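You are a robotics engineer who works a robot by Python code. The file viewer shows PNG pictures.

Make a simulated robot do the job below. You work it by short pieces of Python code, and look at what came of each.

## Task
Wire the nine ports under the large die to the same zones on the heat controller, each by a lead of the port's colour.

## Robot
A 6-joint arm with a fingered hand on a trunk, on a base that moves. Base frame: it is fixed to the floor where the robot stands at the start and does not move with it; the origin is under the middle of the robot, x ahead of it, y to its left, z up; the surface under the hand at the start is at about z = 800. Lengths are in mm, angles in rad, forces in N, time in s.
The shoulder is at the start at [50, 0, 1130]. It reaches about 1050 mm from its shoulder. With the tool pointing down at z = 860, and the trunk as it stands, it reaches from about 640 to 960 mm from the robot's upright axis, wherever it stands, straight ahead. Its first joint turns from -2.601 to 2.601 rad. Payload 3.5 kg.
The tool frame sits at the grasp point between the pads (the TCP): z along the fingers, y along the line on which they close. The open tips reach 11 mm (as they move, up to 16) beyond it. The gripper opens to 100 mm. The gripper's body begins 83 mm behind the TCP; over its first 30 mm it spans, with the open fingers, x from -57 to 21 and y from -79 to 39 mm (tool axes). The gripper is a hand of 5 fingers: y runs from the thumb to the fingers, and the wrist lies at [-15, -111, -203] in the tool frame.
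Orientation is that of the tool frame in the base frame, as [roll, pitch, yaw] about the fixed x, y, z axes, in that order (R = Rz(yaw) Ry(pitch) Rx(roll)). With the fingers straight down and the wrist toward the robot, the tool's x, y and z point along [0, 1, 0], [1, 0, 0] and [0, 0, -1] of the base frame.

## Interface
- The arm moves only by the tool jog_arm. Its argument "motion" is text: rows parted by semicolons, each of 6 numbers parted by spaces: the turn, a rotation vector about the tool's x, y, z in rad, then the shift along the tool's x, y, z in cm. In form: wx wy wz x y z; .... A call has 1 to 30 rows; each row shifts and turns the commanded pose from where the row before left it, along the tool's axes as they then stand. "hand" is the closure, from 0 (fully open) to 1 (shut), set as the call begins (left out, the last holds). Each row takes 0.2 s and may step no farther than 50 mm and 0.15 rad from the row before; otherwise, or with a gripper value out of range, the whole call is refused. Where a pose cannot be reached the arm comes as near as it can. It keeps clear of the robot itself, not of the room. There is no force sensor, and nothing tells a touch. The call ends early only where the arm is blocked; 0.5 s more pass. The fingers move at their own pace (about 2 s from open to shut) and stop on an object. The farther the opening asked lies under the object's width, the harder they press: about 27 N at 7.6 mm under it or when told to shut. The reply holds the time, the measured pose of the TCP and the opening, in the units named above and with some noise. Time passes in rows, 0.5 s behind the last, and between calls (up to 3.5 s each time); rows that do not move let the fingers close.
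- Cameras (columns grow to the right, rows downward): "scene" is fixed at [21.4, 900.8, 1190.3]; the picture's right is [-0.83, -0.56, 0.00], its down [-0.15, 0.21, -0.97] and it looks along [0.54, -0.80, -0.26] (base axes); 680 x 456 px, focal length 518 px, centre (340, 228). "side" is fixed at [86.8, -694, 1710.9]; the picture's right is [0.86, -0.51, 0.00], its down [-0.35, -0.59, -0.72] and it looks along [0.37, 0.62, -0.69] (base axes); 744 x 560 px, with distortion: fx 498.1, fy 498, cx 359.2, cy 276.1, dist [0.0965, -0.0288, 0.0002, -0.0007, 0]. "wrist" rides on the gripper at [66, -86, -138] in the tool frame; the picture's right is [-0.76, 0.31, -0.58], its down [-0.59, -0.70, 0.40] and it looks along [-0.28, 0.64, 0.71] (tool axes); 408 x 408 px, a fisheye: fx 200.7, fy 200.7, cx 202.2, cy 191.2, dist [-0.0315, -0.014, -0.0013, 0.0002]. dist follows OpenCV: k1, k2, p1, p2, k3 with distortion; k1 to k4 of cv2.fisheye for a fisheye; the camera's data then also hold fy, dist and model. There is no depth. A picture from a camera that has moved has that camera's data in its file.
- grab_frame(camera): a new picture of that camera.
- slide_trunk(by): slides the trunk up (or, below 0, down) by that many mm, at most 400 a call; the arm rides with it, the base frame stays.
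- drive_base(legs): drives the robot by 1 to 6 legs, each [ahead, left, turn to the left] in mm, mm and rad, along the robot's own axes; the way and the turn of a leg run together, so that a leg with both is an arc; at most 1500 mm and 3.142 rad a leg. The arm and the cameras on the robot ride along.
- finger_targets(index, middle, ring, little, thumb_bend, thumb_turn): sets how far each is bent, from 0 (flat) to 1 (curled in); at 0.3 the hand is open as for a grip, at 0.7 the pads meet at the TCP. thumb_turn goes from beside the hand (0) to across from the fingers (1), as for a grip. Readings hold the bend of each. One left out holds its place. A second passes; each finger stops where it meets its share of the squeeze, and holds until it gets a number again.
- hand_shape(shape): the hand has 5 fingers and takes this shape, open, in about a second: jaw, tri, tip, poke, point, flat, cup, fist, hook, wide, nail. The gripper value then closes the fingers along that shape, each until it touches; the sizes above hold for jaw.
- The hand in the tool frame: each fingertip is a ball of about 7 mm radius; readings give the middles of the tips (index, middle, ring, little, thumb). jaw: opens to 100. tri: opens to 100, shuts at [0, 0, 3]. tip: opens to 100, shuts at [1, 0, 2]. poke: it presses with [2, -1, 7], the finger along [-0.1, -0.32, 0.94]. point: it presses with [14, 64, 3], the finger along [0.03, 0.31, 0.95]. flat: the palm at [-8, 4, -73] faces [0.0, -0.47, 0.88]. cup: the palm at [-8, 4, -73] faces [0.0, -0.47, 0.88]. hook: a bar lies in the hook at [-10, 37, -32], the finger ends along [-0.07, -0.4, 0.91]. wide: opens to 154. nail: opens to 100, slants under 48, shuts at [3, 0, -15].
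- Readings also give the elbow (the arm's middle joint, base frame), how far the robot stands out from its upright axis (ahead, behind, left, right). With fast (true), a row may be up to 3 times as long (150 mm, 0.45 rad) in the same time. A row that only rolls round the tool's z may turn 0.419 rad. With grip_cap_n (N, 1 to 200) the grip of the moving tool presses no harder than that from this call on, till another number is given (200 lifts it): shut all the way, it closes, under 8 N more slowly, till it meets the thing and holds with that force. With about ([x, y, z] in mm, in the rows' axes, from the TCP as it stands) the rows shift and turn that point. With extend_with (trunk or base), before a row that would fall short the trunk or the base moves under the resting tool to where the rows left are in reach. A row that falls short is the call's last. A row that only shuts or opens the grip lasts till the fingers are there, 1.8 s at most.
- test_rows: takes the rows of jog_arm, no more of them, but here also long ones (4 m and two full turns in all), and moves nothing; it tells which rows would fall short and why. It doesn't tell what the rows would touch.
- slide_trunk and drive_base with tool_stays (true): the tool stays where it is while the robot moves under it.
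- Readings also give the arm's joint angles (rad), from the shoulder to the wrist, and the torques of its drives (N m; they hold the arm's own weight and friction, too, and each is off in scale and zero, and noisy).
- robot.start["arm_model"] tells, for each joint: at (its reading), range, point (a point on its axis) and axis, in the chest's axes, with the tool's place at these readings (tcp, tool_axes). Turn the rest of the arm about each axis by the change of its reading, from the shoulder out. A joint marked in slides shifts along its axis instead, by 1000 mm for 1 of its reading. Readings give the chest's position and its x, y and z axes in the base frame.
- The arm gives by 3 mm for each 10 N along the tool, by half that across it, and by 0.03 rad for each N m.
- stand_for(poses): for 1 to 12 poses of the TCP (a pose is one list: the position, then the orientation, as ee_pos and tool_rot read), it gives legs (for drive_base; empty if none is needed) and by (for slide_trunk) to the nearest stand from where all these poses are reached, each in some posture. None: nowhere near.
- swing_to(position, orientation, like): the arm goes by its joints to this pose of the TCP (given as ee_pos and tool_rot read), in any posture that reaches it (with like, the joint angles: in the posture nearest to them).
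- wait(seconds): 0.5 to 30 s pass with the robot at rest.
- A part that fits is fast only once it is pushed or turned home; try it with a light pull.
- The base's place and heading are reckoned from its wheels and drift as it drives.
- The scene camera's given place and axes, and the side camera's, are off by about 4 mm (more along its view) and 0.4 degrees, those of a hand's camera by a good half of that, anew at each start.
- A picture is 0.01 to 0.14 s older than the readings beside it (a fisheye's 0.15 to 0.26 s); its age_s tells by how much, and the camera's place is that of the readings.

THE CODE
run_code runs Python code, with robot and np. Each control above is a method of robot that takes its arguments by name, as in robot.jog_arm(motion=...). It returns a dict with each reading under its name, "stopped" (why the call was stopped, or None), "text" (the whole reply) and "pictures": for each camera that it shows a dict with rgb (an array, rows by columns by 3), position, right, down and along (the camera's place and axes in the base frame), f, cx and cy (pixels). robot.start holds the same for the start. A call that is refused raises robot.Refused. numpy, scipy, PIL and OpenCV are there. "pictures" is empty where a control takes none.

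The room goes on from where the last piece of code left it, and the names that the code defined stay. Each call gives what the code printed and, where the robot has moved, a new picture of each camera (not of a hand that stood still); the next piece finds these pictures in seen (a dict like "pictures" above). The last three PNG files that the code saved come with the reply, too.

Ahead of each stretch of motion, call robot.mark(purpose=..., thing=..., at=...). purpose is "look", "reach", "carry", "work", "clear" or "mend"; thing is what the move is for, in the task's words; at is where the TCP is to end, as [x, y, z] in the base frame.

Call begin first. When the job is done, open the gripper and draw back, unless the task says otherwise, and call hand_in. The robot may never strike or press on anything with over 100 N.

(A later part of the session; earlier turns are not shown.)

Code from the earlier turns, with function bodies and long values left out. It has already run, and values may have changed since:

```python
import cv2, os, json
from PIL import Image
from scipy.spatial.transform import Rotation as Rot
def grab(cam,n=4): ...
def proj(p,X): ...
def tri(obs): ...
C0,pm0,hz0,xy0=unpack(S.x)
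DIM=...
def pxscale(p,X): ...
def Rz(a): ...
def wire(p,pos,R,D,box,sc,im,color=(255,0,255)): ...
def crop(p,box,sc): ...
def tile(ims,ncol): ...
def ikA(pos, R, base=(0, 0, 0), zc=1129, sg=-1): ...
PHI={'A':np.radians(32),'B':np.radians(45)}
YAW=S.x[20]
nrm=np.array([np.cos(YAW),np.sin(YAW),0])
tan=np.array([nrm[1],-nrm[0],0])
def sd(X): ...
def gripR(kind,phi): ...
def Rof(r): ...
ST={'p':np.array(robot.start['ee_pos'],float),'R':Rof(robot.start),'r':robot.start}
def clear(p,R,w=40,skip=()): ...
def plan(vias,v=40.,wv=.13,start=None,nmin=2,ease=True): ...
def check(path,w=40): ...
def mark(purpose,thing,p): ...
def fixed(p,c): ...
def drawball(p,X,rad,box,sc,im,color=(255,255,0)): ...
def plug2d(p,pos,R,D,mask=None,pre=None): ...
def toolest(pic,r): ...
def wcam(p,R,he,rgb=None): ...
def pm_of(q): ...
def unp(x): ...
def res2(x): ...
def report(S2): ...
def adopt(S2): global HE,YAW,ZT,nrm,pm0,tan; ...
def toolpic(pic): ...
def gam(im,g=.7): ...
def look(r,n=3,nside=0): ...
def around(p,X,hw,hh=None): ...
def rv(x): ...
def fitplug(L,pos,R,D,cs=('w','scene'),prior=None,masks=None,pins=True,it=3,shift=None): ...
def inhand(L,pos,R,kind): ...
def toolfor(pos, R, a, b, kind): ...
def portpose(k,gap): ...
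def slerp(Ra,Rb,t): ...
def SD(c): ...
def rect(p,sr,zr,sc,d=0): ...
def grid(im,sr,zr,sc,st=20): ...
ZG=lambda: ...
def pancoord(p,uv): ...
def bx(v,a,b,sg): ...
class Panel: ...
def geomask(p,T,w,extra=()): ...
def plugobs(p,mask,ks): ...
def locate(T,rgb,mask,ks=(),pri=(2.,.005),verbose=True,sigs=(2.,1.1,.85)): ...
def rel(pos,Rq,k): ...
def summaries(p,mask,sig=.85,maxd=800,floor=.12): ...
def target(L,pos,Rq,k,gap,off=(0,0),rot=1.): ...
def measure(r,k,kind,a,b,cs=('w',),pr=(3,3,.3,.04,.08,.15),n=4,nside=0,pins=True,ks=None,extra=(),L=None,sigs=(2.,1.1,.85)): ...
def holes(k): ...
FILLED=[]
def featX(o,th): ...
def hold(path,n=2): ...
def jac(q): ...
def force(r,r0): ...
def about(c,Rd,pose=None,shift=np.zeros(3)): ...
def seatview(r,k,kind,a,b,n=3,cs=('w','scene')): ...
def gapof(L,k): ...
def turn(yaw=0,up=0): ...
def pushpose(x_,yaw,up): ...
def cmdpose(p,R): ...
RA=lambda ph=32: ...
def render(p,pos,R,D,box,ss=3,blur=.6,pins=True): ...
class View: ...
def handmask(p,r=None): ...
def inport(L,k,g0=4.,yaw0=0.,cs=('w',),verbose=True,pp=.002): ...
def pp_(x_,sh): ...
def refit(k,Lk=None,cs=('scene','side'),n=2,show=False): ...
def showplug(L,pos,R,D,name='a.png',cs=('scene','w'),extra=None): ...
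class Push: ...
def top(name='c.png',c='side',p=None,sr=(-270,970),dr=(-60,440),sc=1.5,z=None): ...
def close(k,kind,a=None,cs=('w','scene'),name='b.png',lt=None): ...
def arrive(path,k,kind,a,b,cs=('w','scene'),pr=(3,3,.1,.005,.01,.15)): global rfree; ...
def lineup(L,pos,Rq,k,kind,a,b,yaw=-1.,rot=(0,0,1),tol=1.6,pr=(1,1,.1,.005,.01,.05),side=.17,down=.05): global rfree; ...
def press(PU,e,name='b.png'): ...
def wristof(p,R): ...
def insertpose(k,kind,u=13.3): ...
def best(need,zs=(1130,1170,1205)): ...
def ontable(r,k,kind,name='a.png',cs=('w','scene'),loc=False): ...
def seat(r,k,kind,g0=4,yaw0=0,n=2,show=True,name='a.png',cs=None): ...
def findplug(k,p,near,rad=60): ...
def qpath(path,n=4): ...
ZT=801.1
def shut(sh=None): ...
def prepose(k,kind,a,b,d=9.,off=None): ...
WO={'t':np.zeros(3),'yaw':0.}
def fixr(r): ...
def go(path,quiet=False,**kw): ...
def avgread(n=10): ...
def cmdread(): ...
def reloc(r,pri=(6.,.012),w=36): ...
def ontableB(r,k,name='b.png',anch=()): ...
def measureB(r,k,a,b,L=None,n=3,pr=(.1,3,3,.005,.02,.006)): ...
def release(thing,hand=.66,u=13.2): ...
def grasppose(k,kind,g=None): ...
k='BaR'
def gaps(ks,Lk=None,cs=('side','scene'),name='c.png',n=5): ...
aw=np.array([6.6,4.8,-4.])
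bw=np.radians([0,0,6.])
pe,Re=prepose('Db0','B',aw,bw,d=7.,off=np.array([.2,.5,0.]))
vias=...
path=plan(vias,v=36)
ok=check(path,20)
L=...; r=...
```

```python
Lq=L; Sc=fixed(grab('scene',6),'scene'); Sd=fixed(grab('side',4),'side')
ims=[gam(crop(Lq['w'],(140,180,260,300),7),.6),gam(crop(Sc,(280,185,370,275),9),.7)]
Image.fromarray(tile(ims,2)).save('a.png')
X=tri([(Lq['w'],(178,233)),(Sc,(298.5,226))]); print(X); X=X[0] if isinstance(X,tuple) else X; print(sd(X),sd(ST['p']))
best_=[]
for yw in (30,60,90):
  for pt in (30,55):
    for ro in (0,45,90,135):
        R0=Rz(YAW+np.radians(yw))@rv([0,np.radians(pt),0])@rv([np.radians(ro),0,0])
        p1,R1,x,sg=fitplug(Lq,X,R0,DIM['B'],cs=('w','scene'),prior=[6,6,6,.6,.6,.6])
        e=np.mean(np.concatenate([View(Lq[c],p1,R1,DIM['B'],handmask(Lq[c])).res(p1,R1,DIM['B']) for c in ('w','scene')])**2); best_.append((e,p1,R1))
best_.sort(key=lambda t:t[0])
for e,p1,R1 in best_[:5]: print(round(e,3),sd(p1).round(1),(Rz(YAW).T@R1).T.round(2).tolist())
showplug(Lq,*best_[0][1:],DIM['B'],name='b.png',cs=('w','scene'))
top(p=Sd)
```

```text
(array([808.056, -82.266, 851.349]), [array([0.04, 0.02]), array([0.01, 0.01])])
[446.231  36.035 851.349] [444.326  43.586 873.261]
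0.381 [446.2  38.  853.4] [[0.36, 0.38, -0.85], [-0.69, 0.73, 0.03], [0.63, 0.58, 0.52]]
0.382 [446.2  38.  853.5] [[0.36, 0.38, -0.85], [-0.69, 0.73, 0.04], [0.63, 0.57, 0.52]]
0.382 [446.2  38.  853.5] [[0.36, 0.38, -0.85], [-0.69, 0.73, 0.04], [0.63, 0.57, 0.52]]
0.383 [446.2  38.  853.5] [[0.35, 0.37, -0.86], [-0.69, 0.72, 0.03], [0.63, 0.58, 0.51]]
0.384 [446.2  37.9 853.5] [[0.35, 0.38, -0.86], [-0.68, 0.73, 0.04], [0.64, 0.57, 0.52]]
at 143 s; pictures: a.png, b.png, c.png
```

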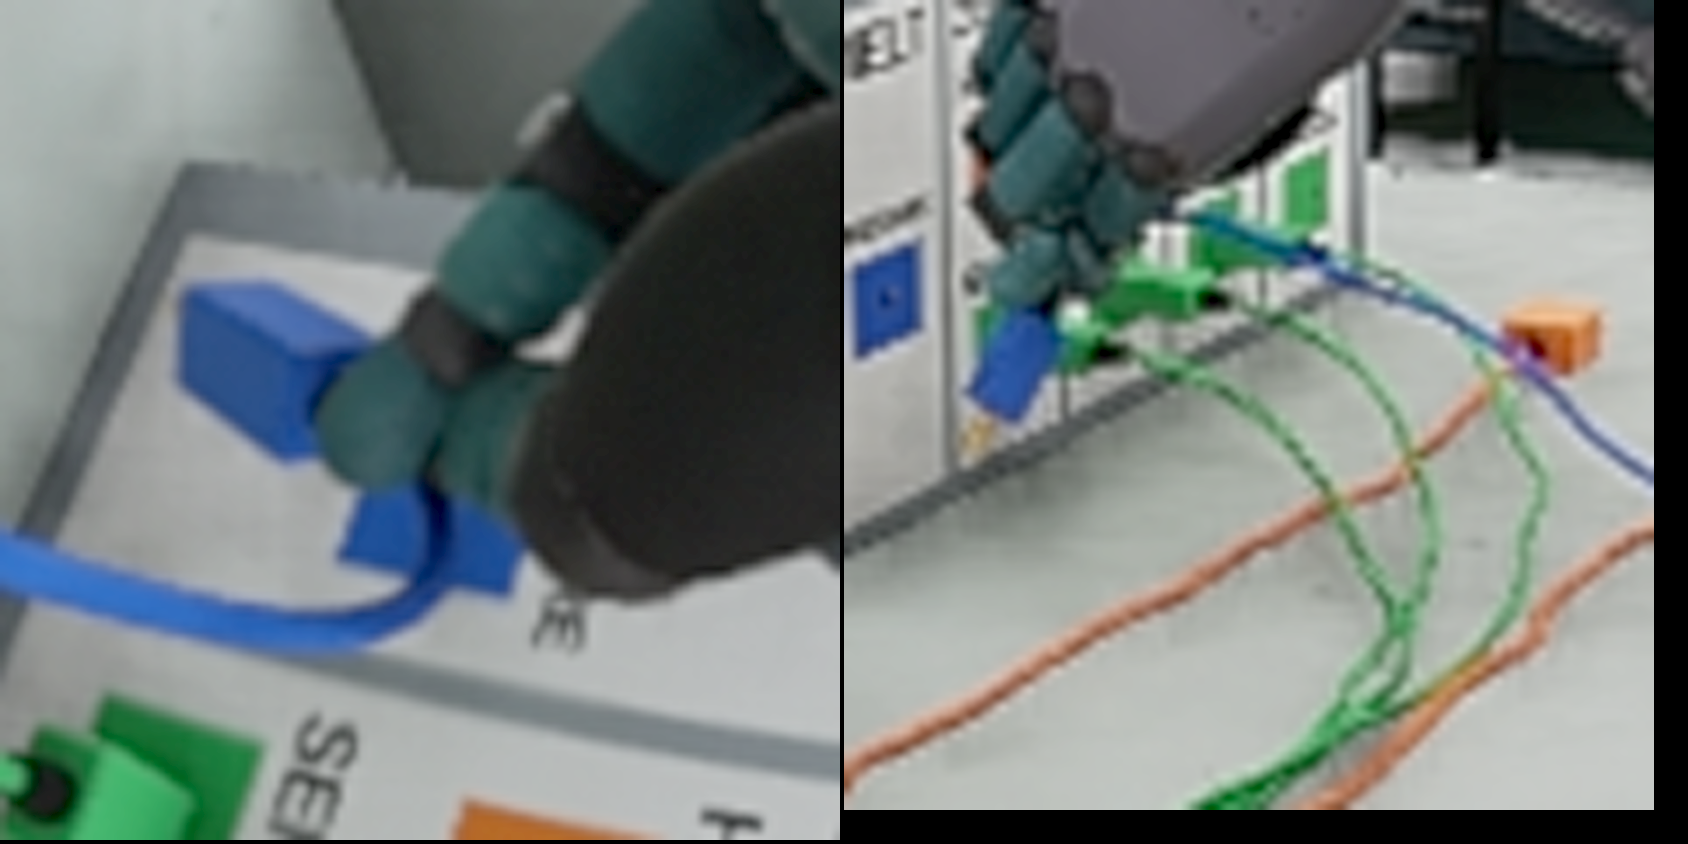

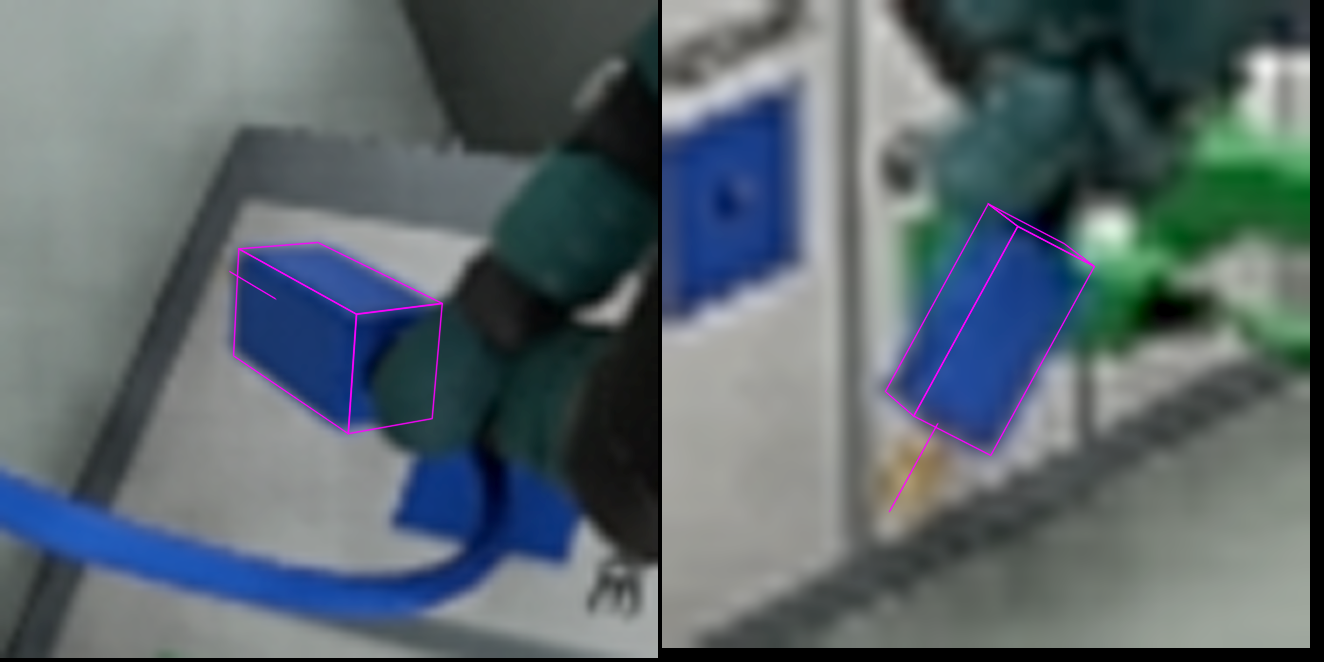

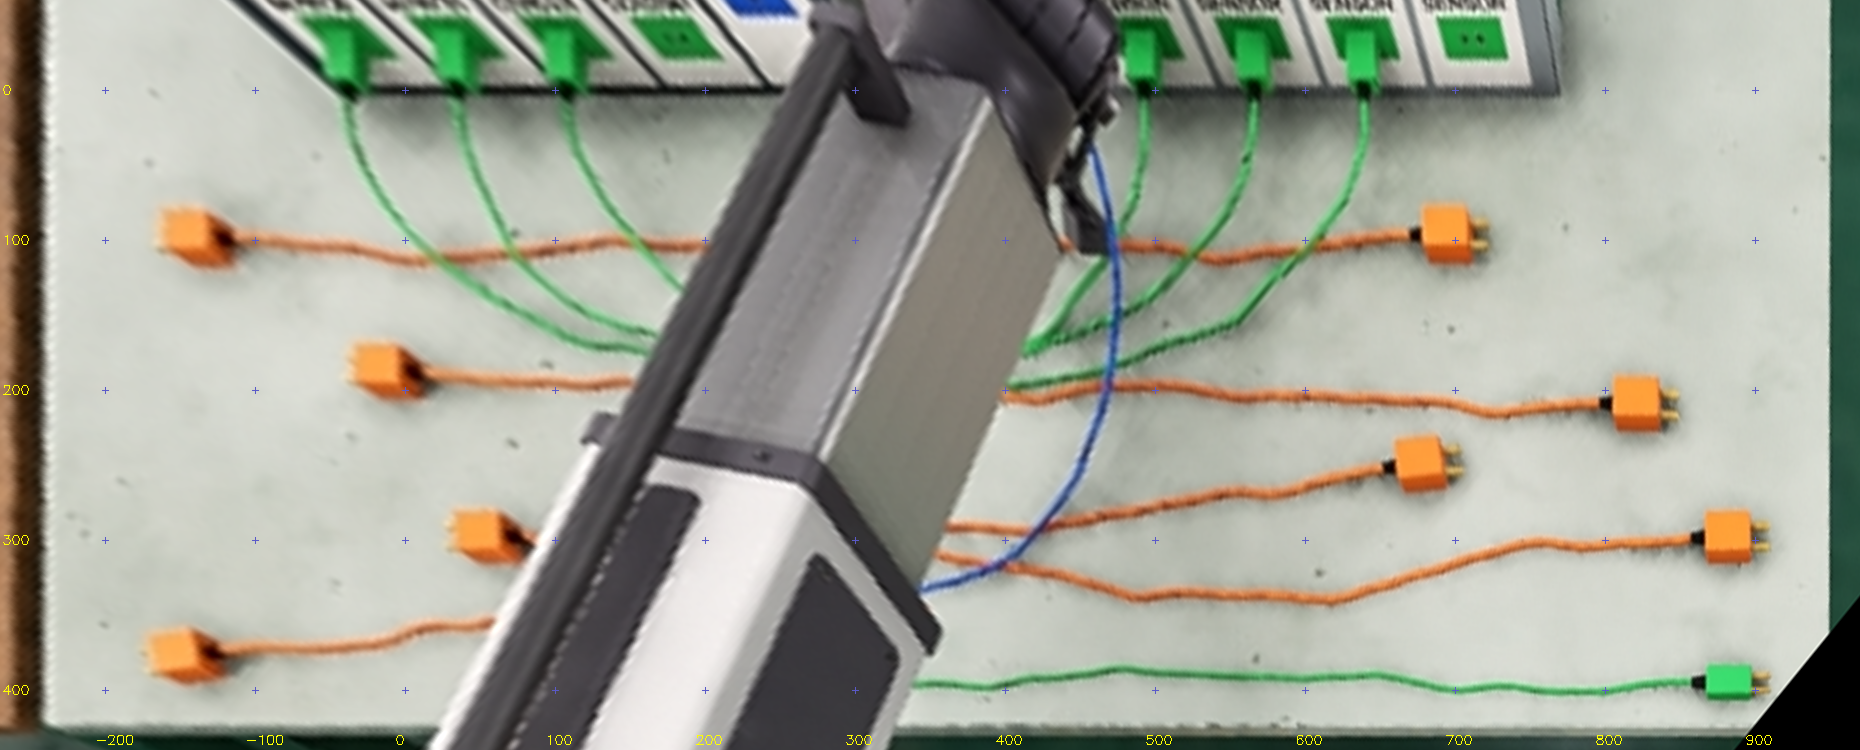

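```python
p1,R1=best_[0][1:]; tipw=p1+R1[:,0]*(15+13.3); Q=Rz(np.radians(-90)); Rn=Q@ST['R']
off=Q@(tipw-ST['p']); hd=Q@R1[:,0]; hd[2]=0; hd/=np.linalg.norm(hd); print(sd(ST['p']+off)-sd(ST['p']),np.degrees(np.arctan2(hd[1],hd[0])-YAW))
tip=SD([722,143,ZT+2]); pt=tip-off; pf=tip-hd*42; pf[2]=823
c0=sd(ST['p'])
vias=[(SD(c0+[14,40,26]),slerp(ST['R'],Rn,.08)),(SD([600,140,905]),slerp(ST['R'],Rn,.62)),(pt+[0,0,20],Rn),(pt,Rn)]
path=plan(vias,v=30,wv=.11); p2=plan([((pt+pf)/2+[0,0,3]-hd*2,Rn),(pf,Rn)],start=path[-1],v=9)
print(sd(pt),sd(pf)); ok=check(path+p2,14)
if ok:
    mark('mend','blue lead plug: set it down to grip anew',pf); r=go(hold(path+p2,1),quiet=True); print(r['width'],r['fingertips'][0],r['fingertips'][4])
    L=look(r,2,2); Image.fromarray(tile([gam(crop(L['w'],(130,170,270,310),6),.7),gam(crop(L['side'],around(L['side'],pf,40),10),.8)],2)).save('a.png')
```

```text
[ 15.717  -8.79  -43.967] -43.61021285629177
[706.283 151.79  847.067] [693.031 173.41  823.   ]
24 rows; clearance {'diebox': (40.2, 10, 0), 'cond': (57.8, 10, 0), 'table': (12.7, 4, 23)} every row is in reach
0.0 [4.9, -8.6, -3.8] [-7.6, -2.6, 0.4]
at 153 s; pictures: scene, wrist, side, a.png
```

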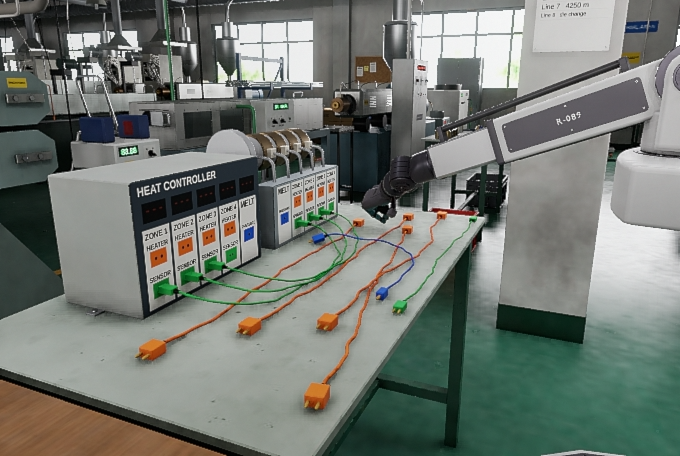

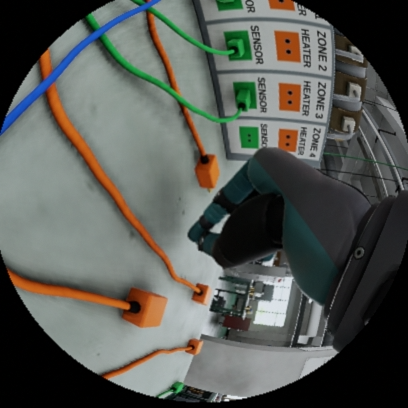

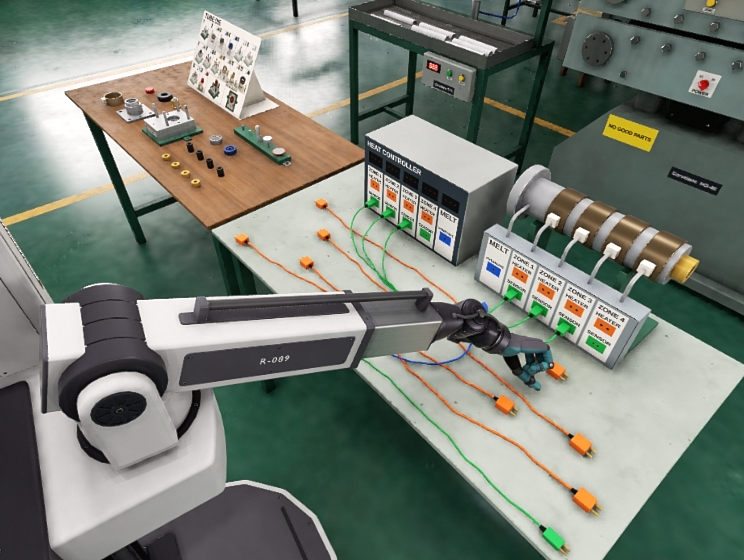

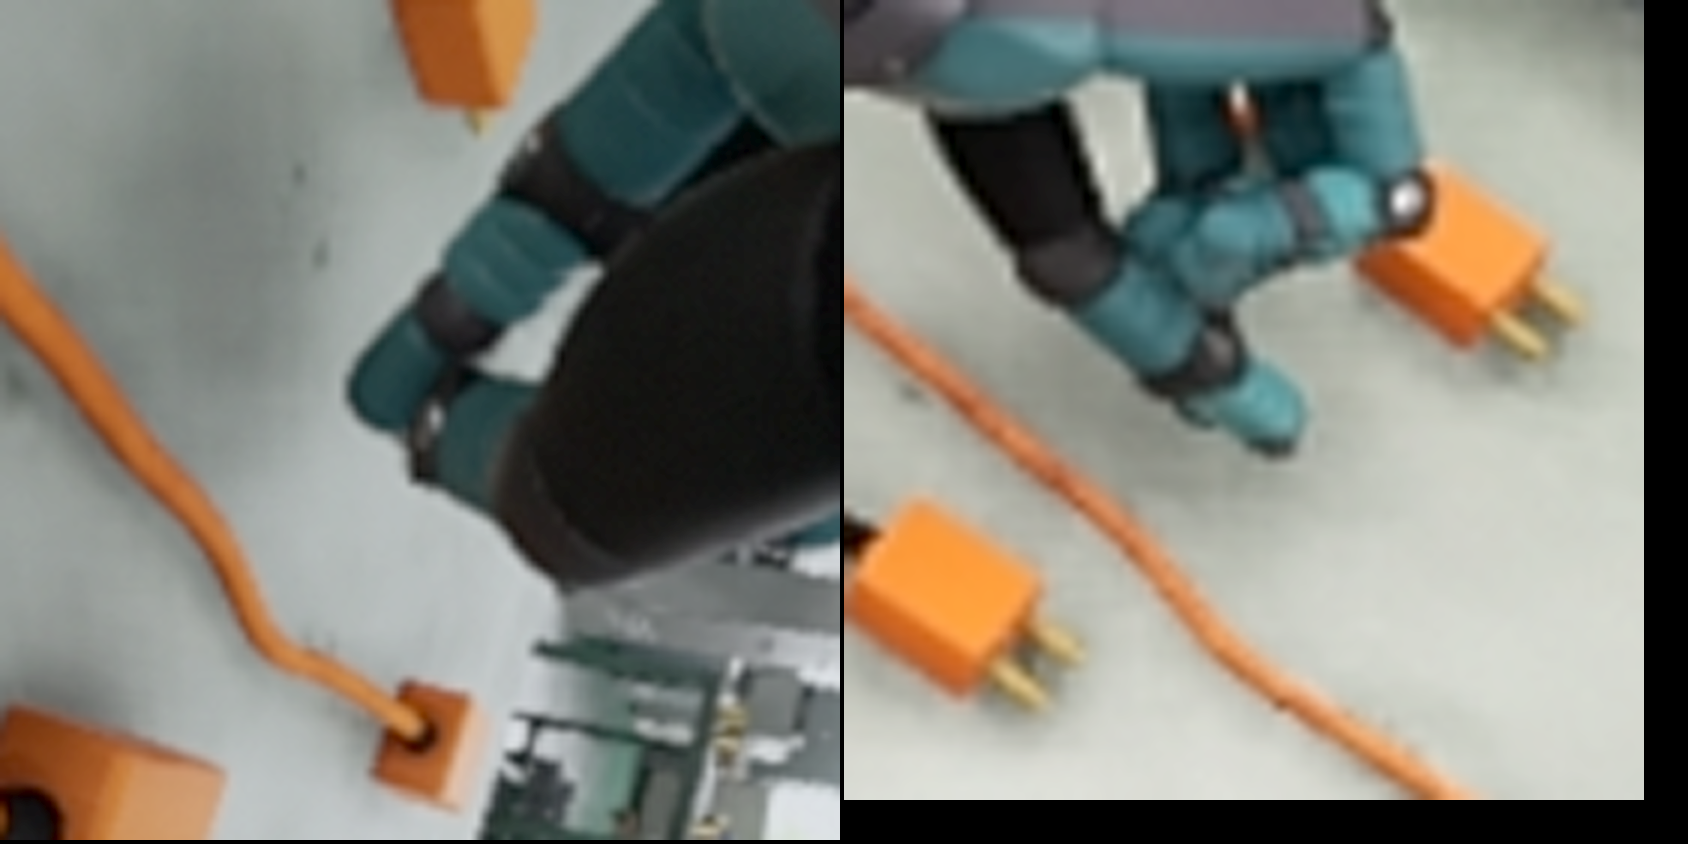

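```python
Lk={c:fixed(grab(c,6),c) for c in ('scene','side')}
X=tri([(Lk['scene'],(318,238.5)),(Lk['side'],(484,306))])[0]; print(sd(X))
ims=[gam(crop(Lk['scene'],(295,205,385,275),10),.8),gam(crop(Lk['side'],(455,275,545,345),10),.8)]
Image.fromarray(tile(ims,2)).save('a.png')
top(p=Lk['scene'],sr=(100,900),dr=(-20,440),sc=2.2);
```

```text
[478.804  72.463 815.87 ]
at 164 s; pictures: a.png, c.png
```

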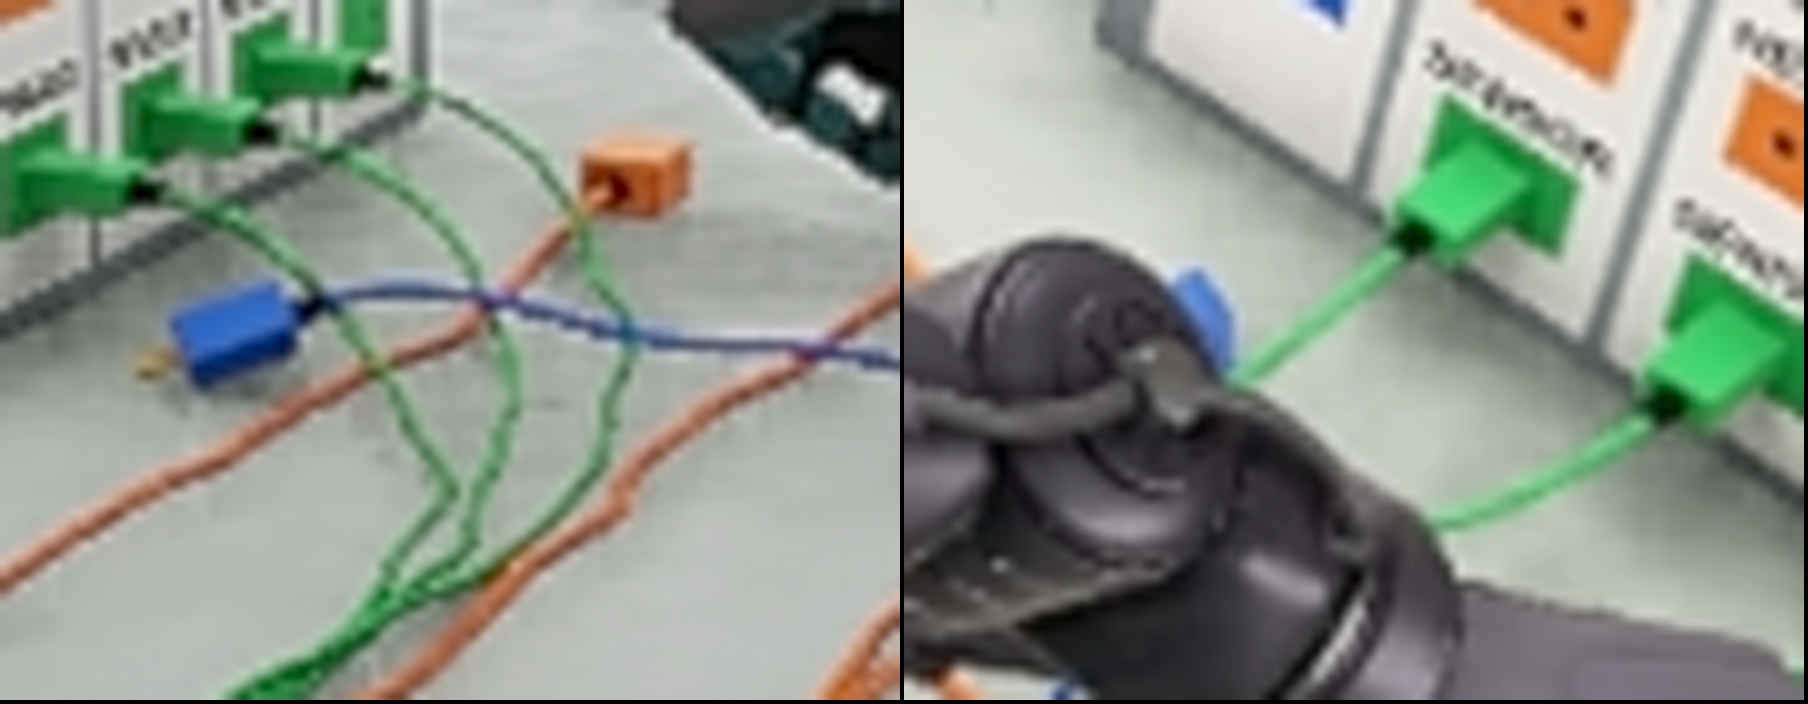

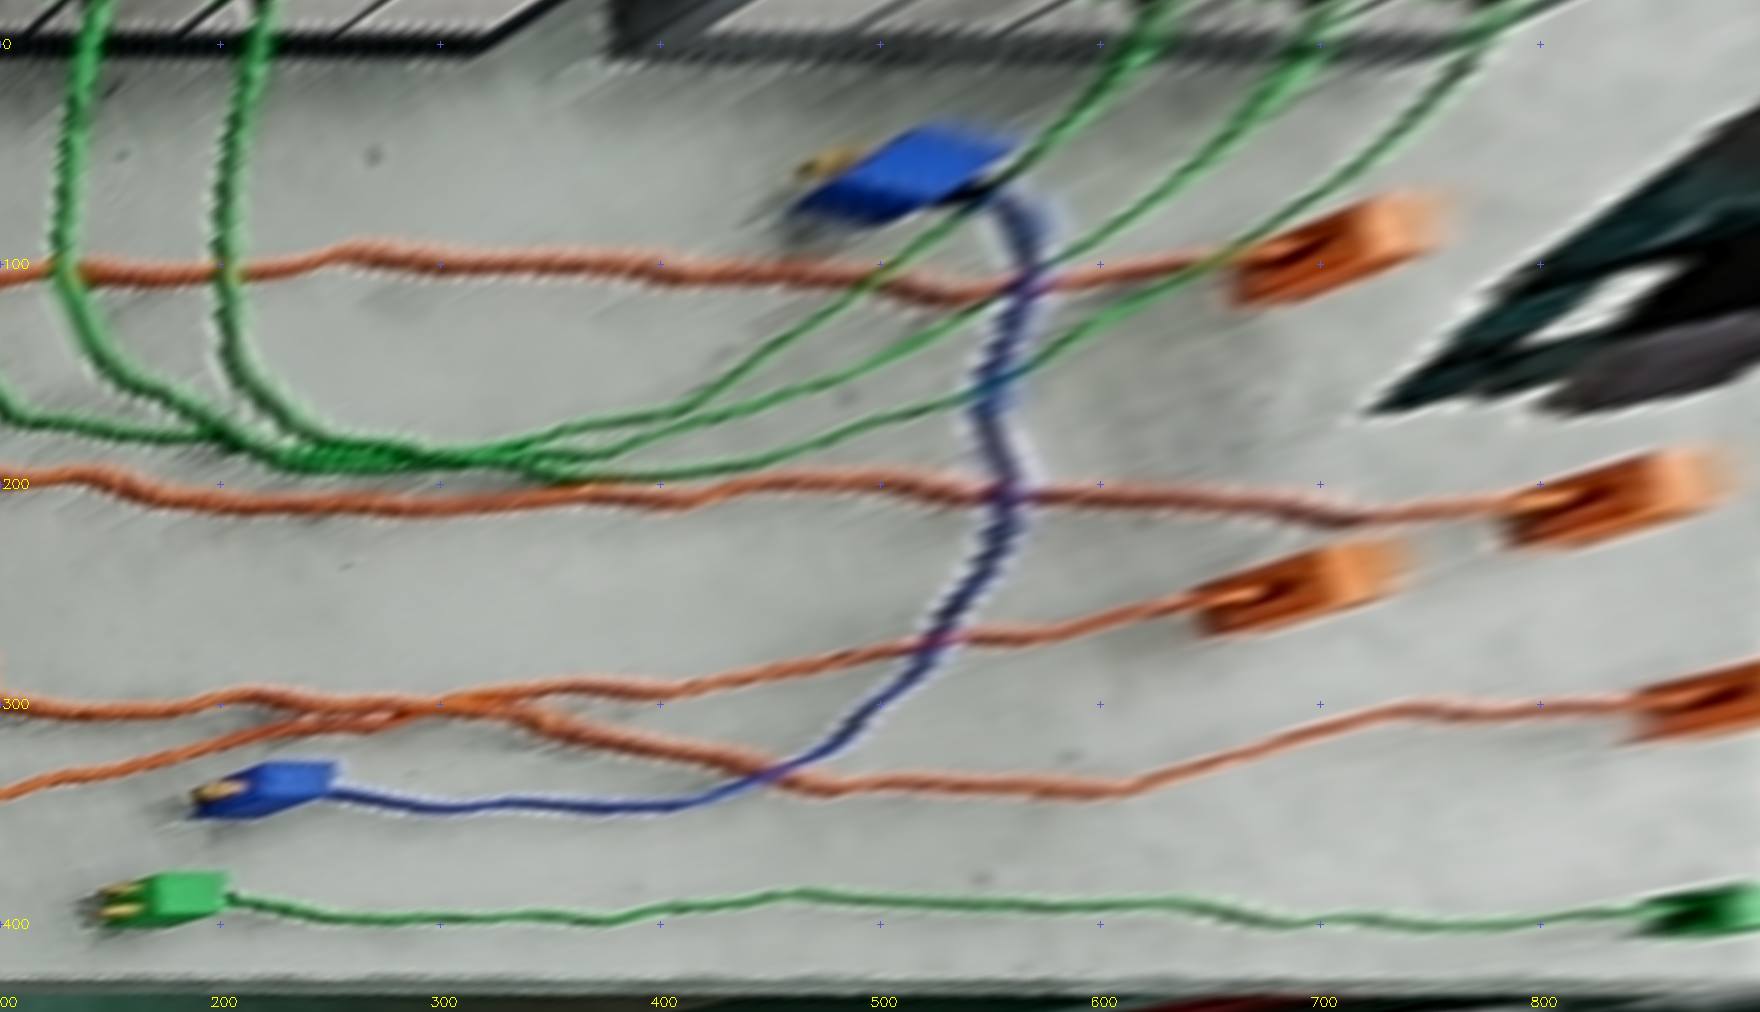

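```python
Lk={c:fixed(grab(c,4),c) for c in ('scene','side')}; D=DIM['B']; res_=[]
for yw in (35,55,75):
  for ro in (0,30,60,90,120,150):
        R0=Rz(YAW+np.radians(yw))@rv([0,np.radians(20),0])@rv([np.radians(ro),0,0])
        p1,R1,x,sg=fitplug(Lk,X,R0,D,cs=('scene','side'),prior=[6,6,6,.6,.6,.6])
        e=np.mean(np.concatenate([View(Lk[c],p1,R1,D,handmask(Lk[c])).res(p1,R1,D) for c in ('side','scene')])**2); res_.append((e,p1,R1))
res_.sort(key=lambda t:t[0])
ypr=lambda R:np.degrees(Rot.from_matrix(Rz(YAW).T@R).as_euler('ZYX')).round(1)
for e,p1,R1 in res_[:12]: print(round(e,3),sd(p1).round(1),ypr(R1))
showplug(Lk,*res_[0][1:],D,name='b.png',cs=('side','scene'))
```

```text
0.642 [480.6  73.8 814.1] [ 42.9  14.1 140.2]
0.645 [480.7  73.8 814.1] [ 42.7  14.2 140. ]
0.649 [480.8  73.7 814. ] [ 42.9  14.2 140.3]
0.716 [485.4  70.9 812.4] [ 51.   10.6 141. ]
0.724 [485.5  70.9 812.4] [ 51.1  10.6 141. ]
0.736 [482.9  72.2 813.2] [ 49.7  11.2 -36.9]
0.746 [481.3  73.6 814.2] [37.5 16.1 44.7]
0.747 [481.2  73.6 814.2] [37.6 16.2 44.5]
0.747 [481.3  73.6 814.1] [37.5 15.9 44.9]
0.917 [486.6  69.3 811.8] [53.5 10.  49.6]
0.918 [486.6  69.3 811.8] [53.5 10.1 50.1]
1.067 [480.5  73.3 815. ] [ 47.   15.7 104.7]
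at 171 s; pictures: b.png
```

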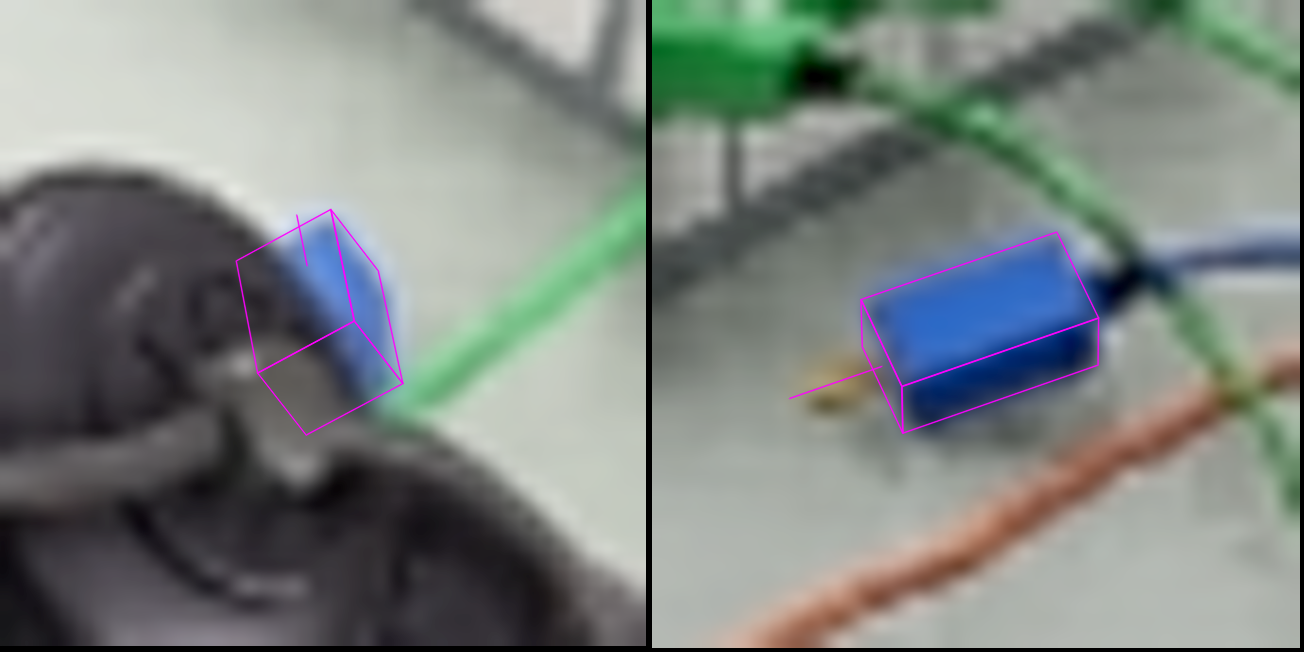

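```python
def Rypr(y,p,r_): return Rz(YAW)@Rot.from_euler('ZYX',np.radians([y,p,r_])).as_matrix()
pb,Rb=res_[0][1],Rypr(43,14,-40)
G=Rypr(43,12,-15); gp=pb-G[:,0]*2+G[:,2]*2.5; gR=G@gripR('A',PHI['A']); hp=gp+G[:,2]*20+[0,0,18]
print(sd(gp),sd(hp),clear(gp,gR,30),int(np.linalg.norm(wristof(gp,gR)-[25,-191,1206])))
ip=insertpose('Db0','A',20); print(clear(*ip,16),ikA(*ip,base=(-25,-191,0),zc=1206).round(2))
c0=sd(ST['p'])
vias=[(SD(c0+[-15,-2,32]),slerp(ST['R'],gR,.1)),(SD([560,125,885]),slerp(ST['R'],gR,.7)),(hp+[0,0,10],gR),(hp,gR)]
path=plan(vias); ok=check(path,32); print(qpath(path,2))
if ok:
    mark('mend','blue lead plug: pick it up again',gp); r=go(hold(path),quiet=True,hand=.69,grip_cap_n=13); print(r['width'],r['fingertips'][0],r['fingertips'][4],r['time_s'])
```

```text
[481.164  75.277 816.878] [474.639  75.869 853.774] {'ctl': (152.0, 22), 'diebox': (51.5, 4), 'die': (106.5, 4), 'cond': (107.8, 7), 'table': (1.4, 0)} 626
{'ctl': (23.1, 22), 'diebox': (6.0, 4), 'die': (61.0, 4), 'cond': (56.7, 3), 'table': (64.5, 0)} [-0.3   1.33  0.    0.23 -0.87 -1.03  2.26]
12 rows; clearance {'diebox': (51.4, 4, 11), 'table': (30.2, 0, 0)} every row is in reach
[[ 0.08  1.23  0.12 -0.9  -0.58  0.26]
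 [ 0.06  1.28  0.11 -0.75 -0.58  0.35]
 [ 0.03  1.3   0.1  -0.66 -0.56  0.52]
 [-0.01  1.3   0.1  -0.62 -0.53  0.74]
 [-0.08  1.29  0.11 -0.67 -0.48  1.06]
 [-0.14  1.25  0.13 -0.8  -0.43  1.41]
 [-0.14  1.23  0.13 -0.83 -0.42  1.44]]
27.9 [0.0, 23.1, 3.4] [-0.6, -22.7, 3.1] 176.4
at 176 s; pictures: scene, wrist, side
```

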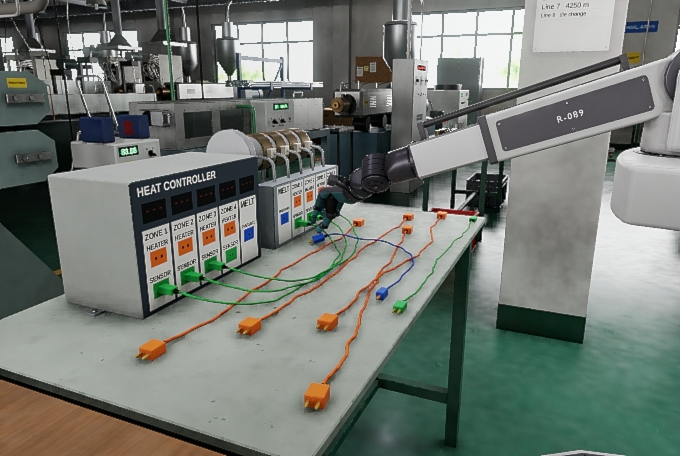

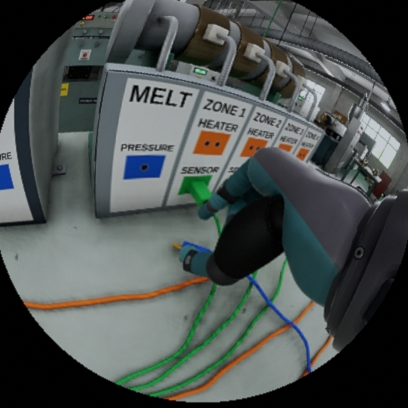

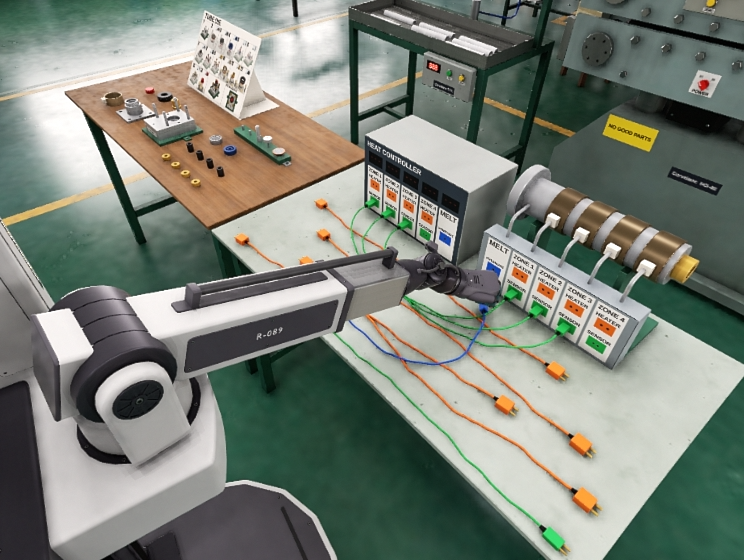

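```python
L=look(r,3,4); Te=(ST['p']+[0,.5,0],ST['R']); ex=[(pb,24)]+[(pm0[j]-nrm*d_,rr_) for j in FILLED for d_,rr_ in((8,19),(24,19),(45,10))]
Tl,ob=locate(Te,L['w']['rgb'],geomask(wcam(*Te,HE,L['w']['rgb']),Te,30,ex),()); L['T']=Tl; L['w']=wcam(*Tl,HE,L['w']['rgb'])
p1,R1,x,sg=fitplug(L,pb,Rb,D,cs=('scene','side','w'),prior=[4,4,4,.3,.3,.3]); print(sd(p1).round(1),ypr(R1),sg.round(2))
ims=[]
for c in ('w','scene','side'):
    hw=int(pxscale(L[c],p1)*55)+2; sc=int(640/2/hw); bb=around(L[c],p1+[0,0,10],hw); im=gam(crop(L[c],bb,sc),.7); wire(L[c],p1,R1,D,bb,sc,im); ims.append(im); print(c,bb,sc)
Image.fromarray(tile(ims,3)).save('a.png')
```

```text
locate sdz [-4.066 -2.238  0.206] rot [0.014 0.066 0.07 ] sig [0.136 0.09  0.203] 20 obs; rms 0.7
[481.   74.5 813.9] [ 35.5  17.8 -36.8] [0.12 0.13 0.25 0.03 0.02 0.01]
w [145 194 253 302] 5
scene [296 212 342 258] 13
side [459 280 509 330] 12
at 176 s; pictures: a.png
```

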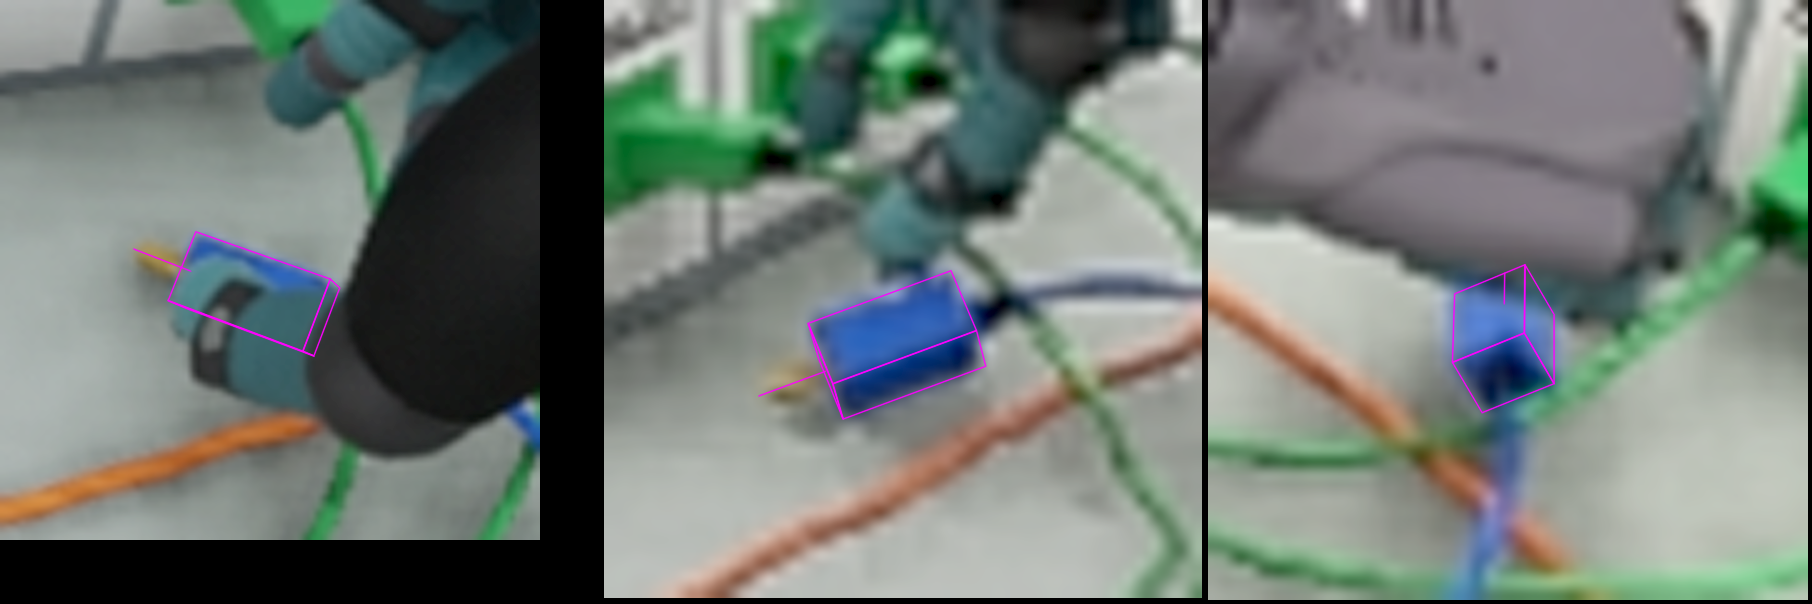

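```python
print(sd(np.array(r['ee_pos']))-sd(ST['p']), sd(Tl[0])-sd(ST['p']), np.degrees(Rot.from_matrix(Rof(r)@ST['R'].T).as_rotvec()))
po,Ro=cmdread(); print('cmd',po+WO['t']-ST['p'])
ims=[]
for T_ in (Te,Tl):
    tp=T_[0]+np.array(r['fingertips'])@T_[1].T
    bb=around(L['scene'],T_[0],20); im=gam(crop(L['scene'],bb,18),.6)
    for j in (0,4): drawball(L['scene'],tp[j],7,bb,18,im)
    ims.append(im)
Image.fromarray(tile(ims,2)).save('a.png')
im=cv2.resize(L['w']['rgb'],None,fx=3,fy=3,interpolation=cv2.INTER_CUBIC)
for o in ob:
    u=o['uv']*3; q=proj(L['w'],o['X'][None])[0]*3; cv2.circle(im,tuple(int(v) for v in u),3,(255,0,0),1); cv2.circle(im,tuple(int(v) for v in q),1,(255,255,0),-1)
Image.fromarray(im).save('b.png')
```

```text
[-4.049 -0.883  0.726] [-4.559 -2.326  0.206] [-0.232  0.046  0.153]
cmd [ 0.207 -0.459  0.376]
at 176 s; pictures: scene, wrist, side, a.png, b.png
```

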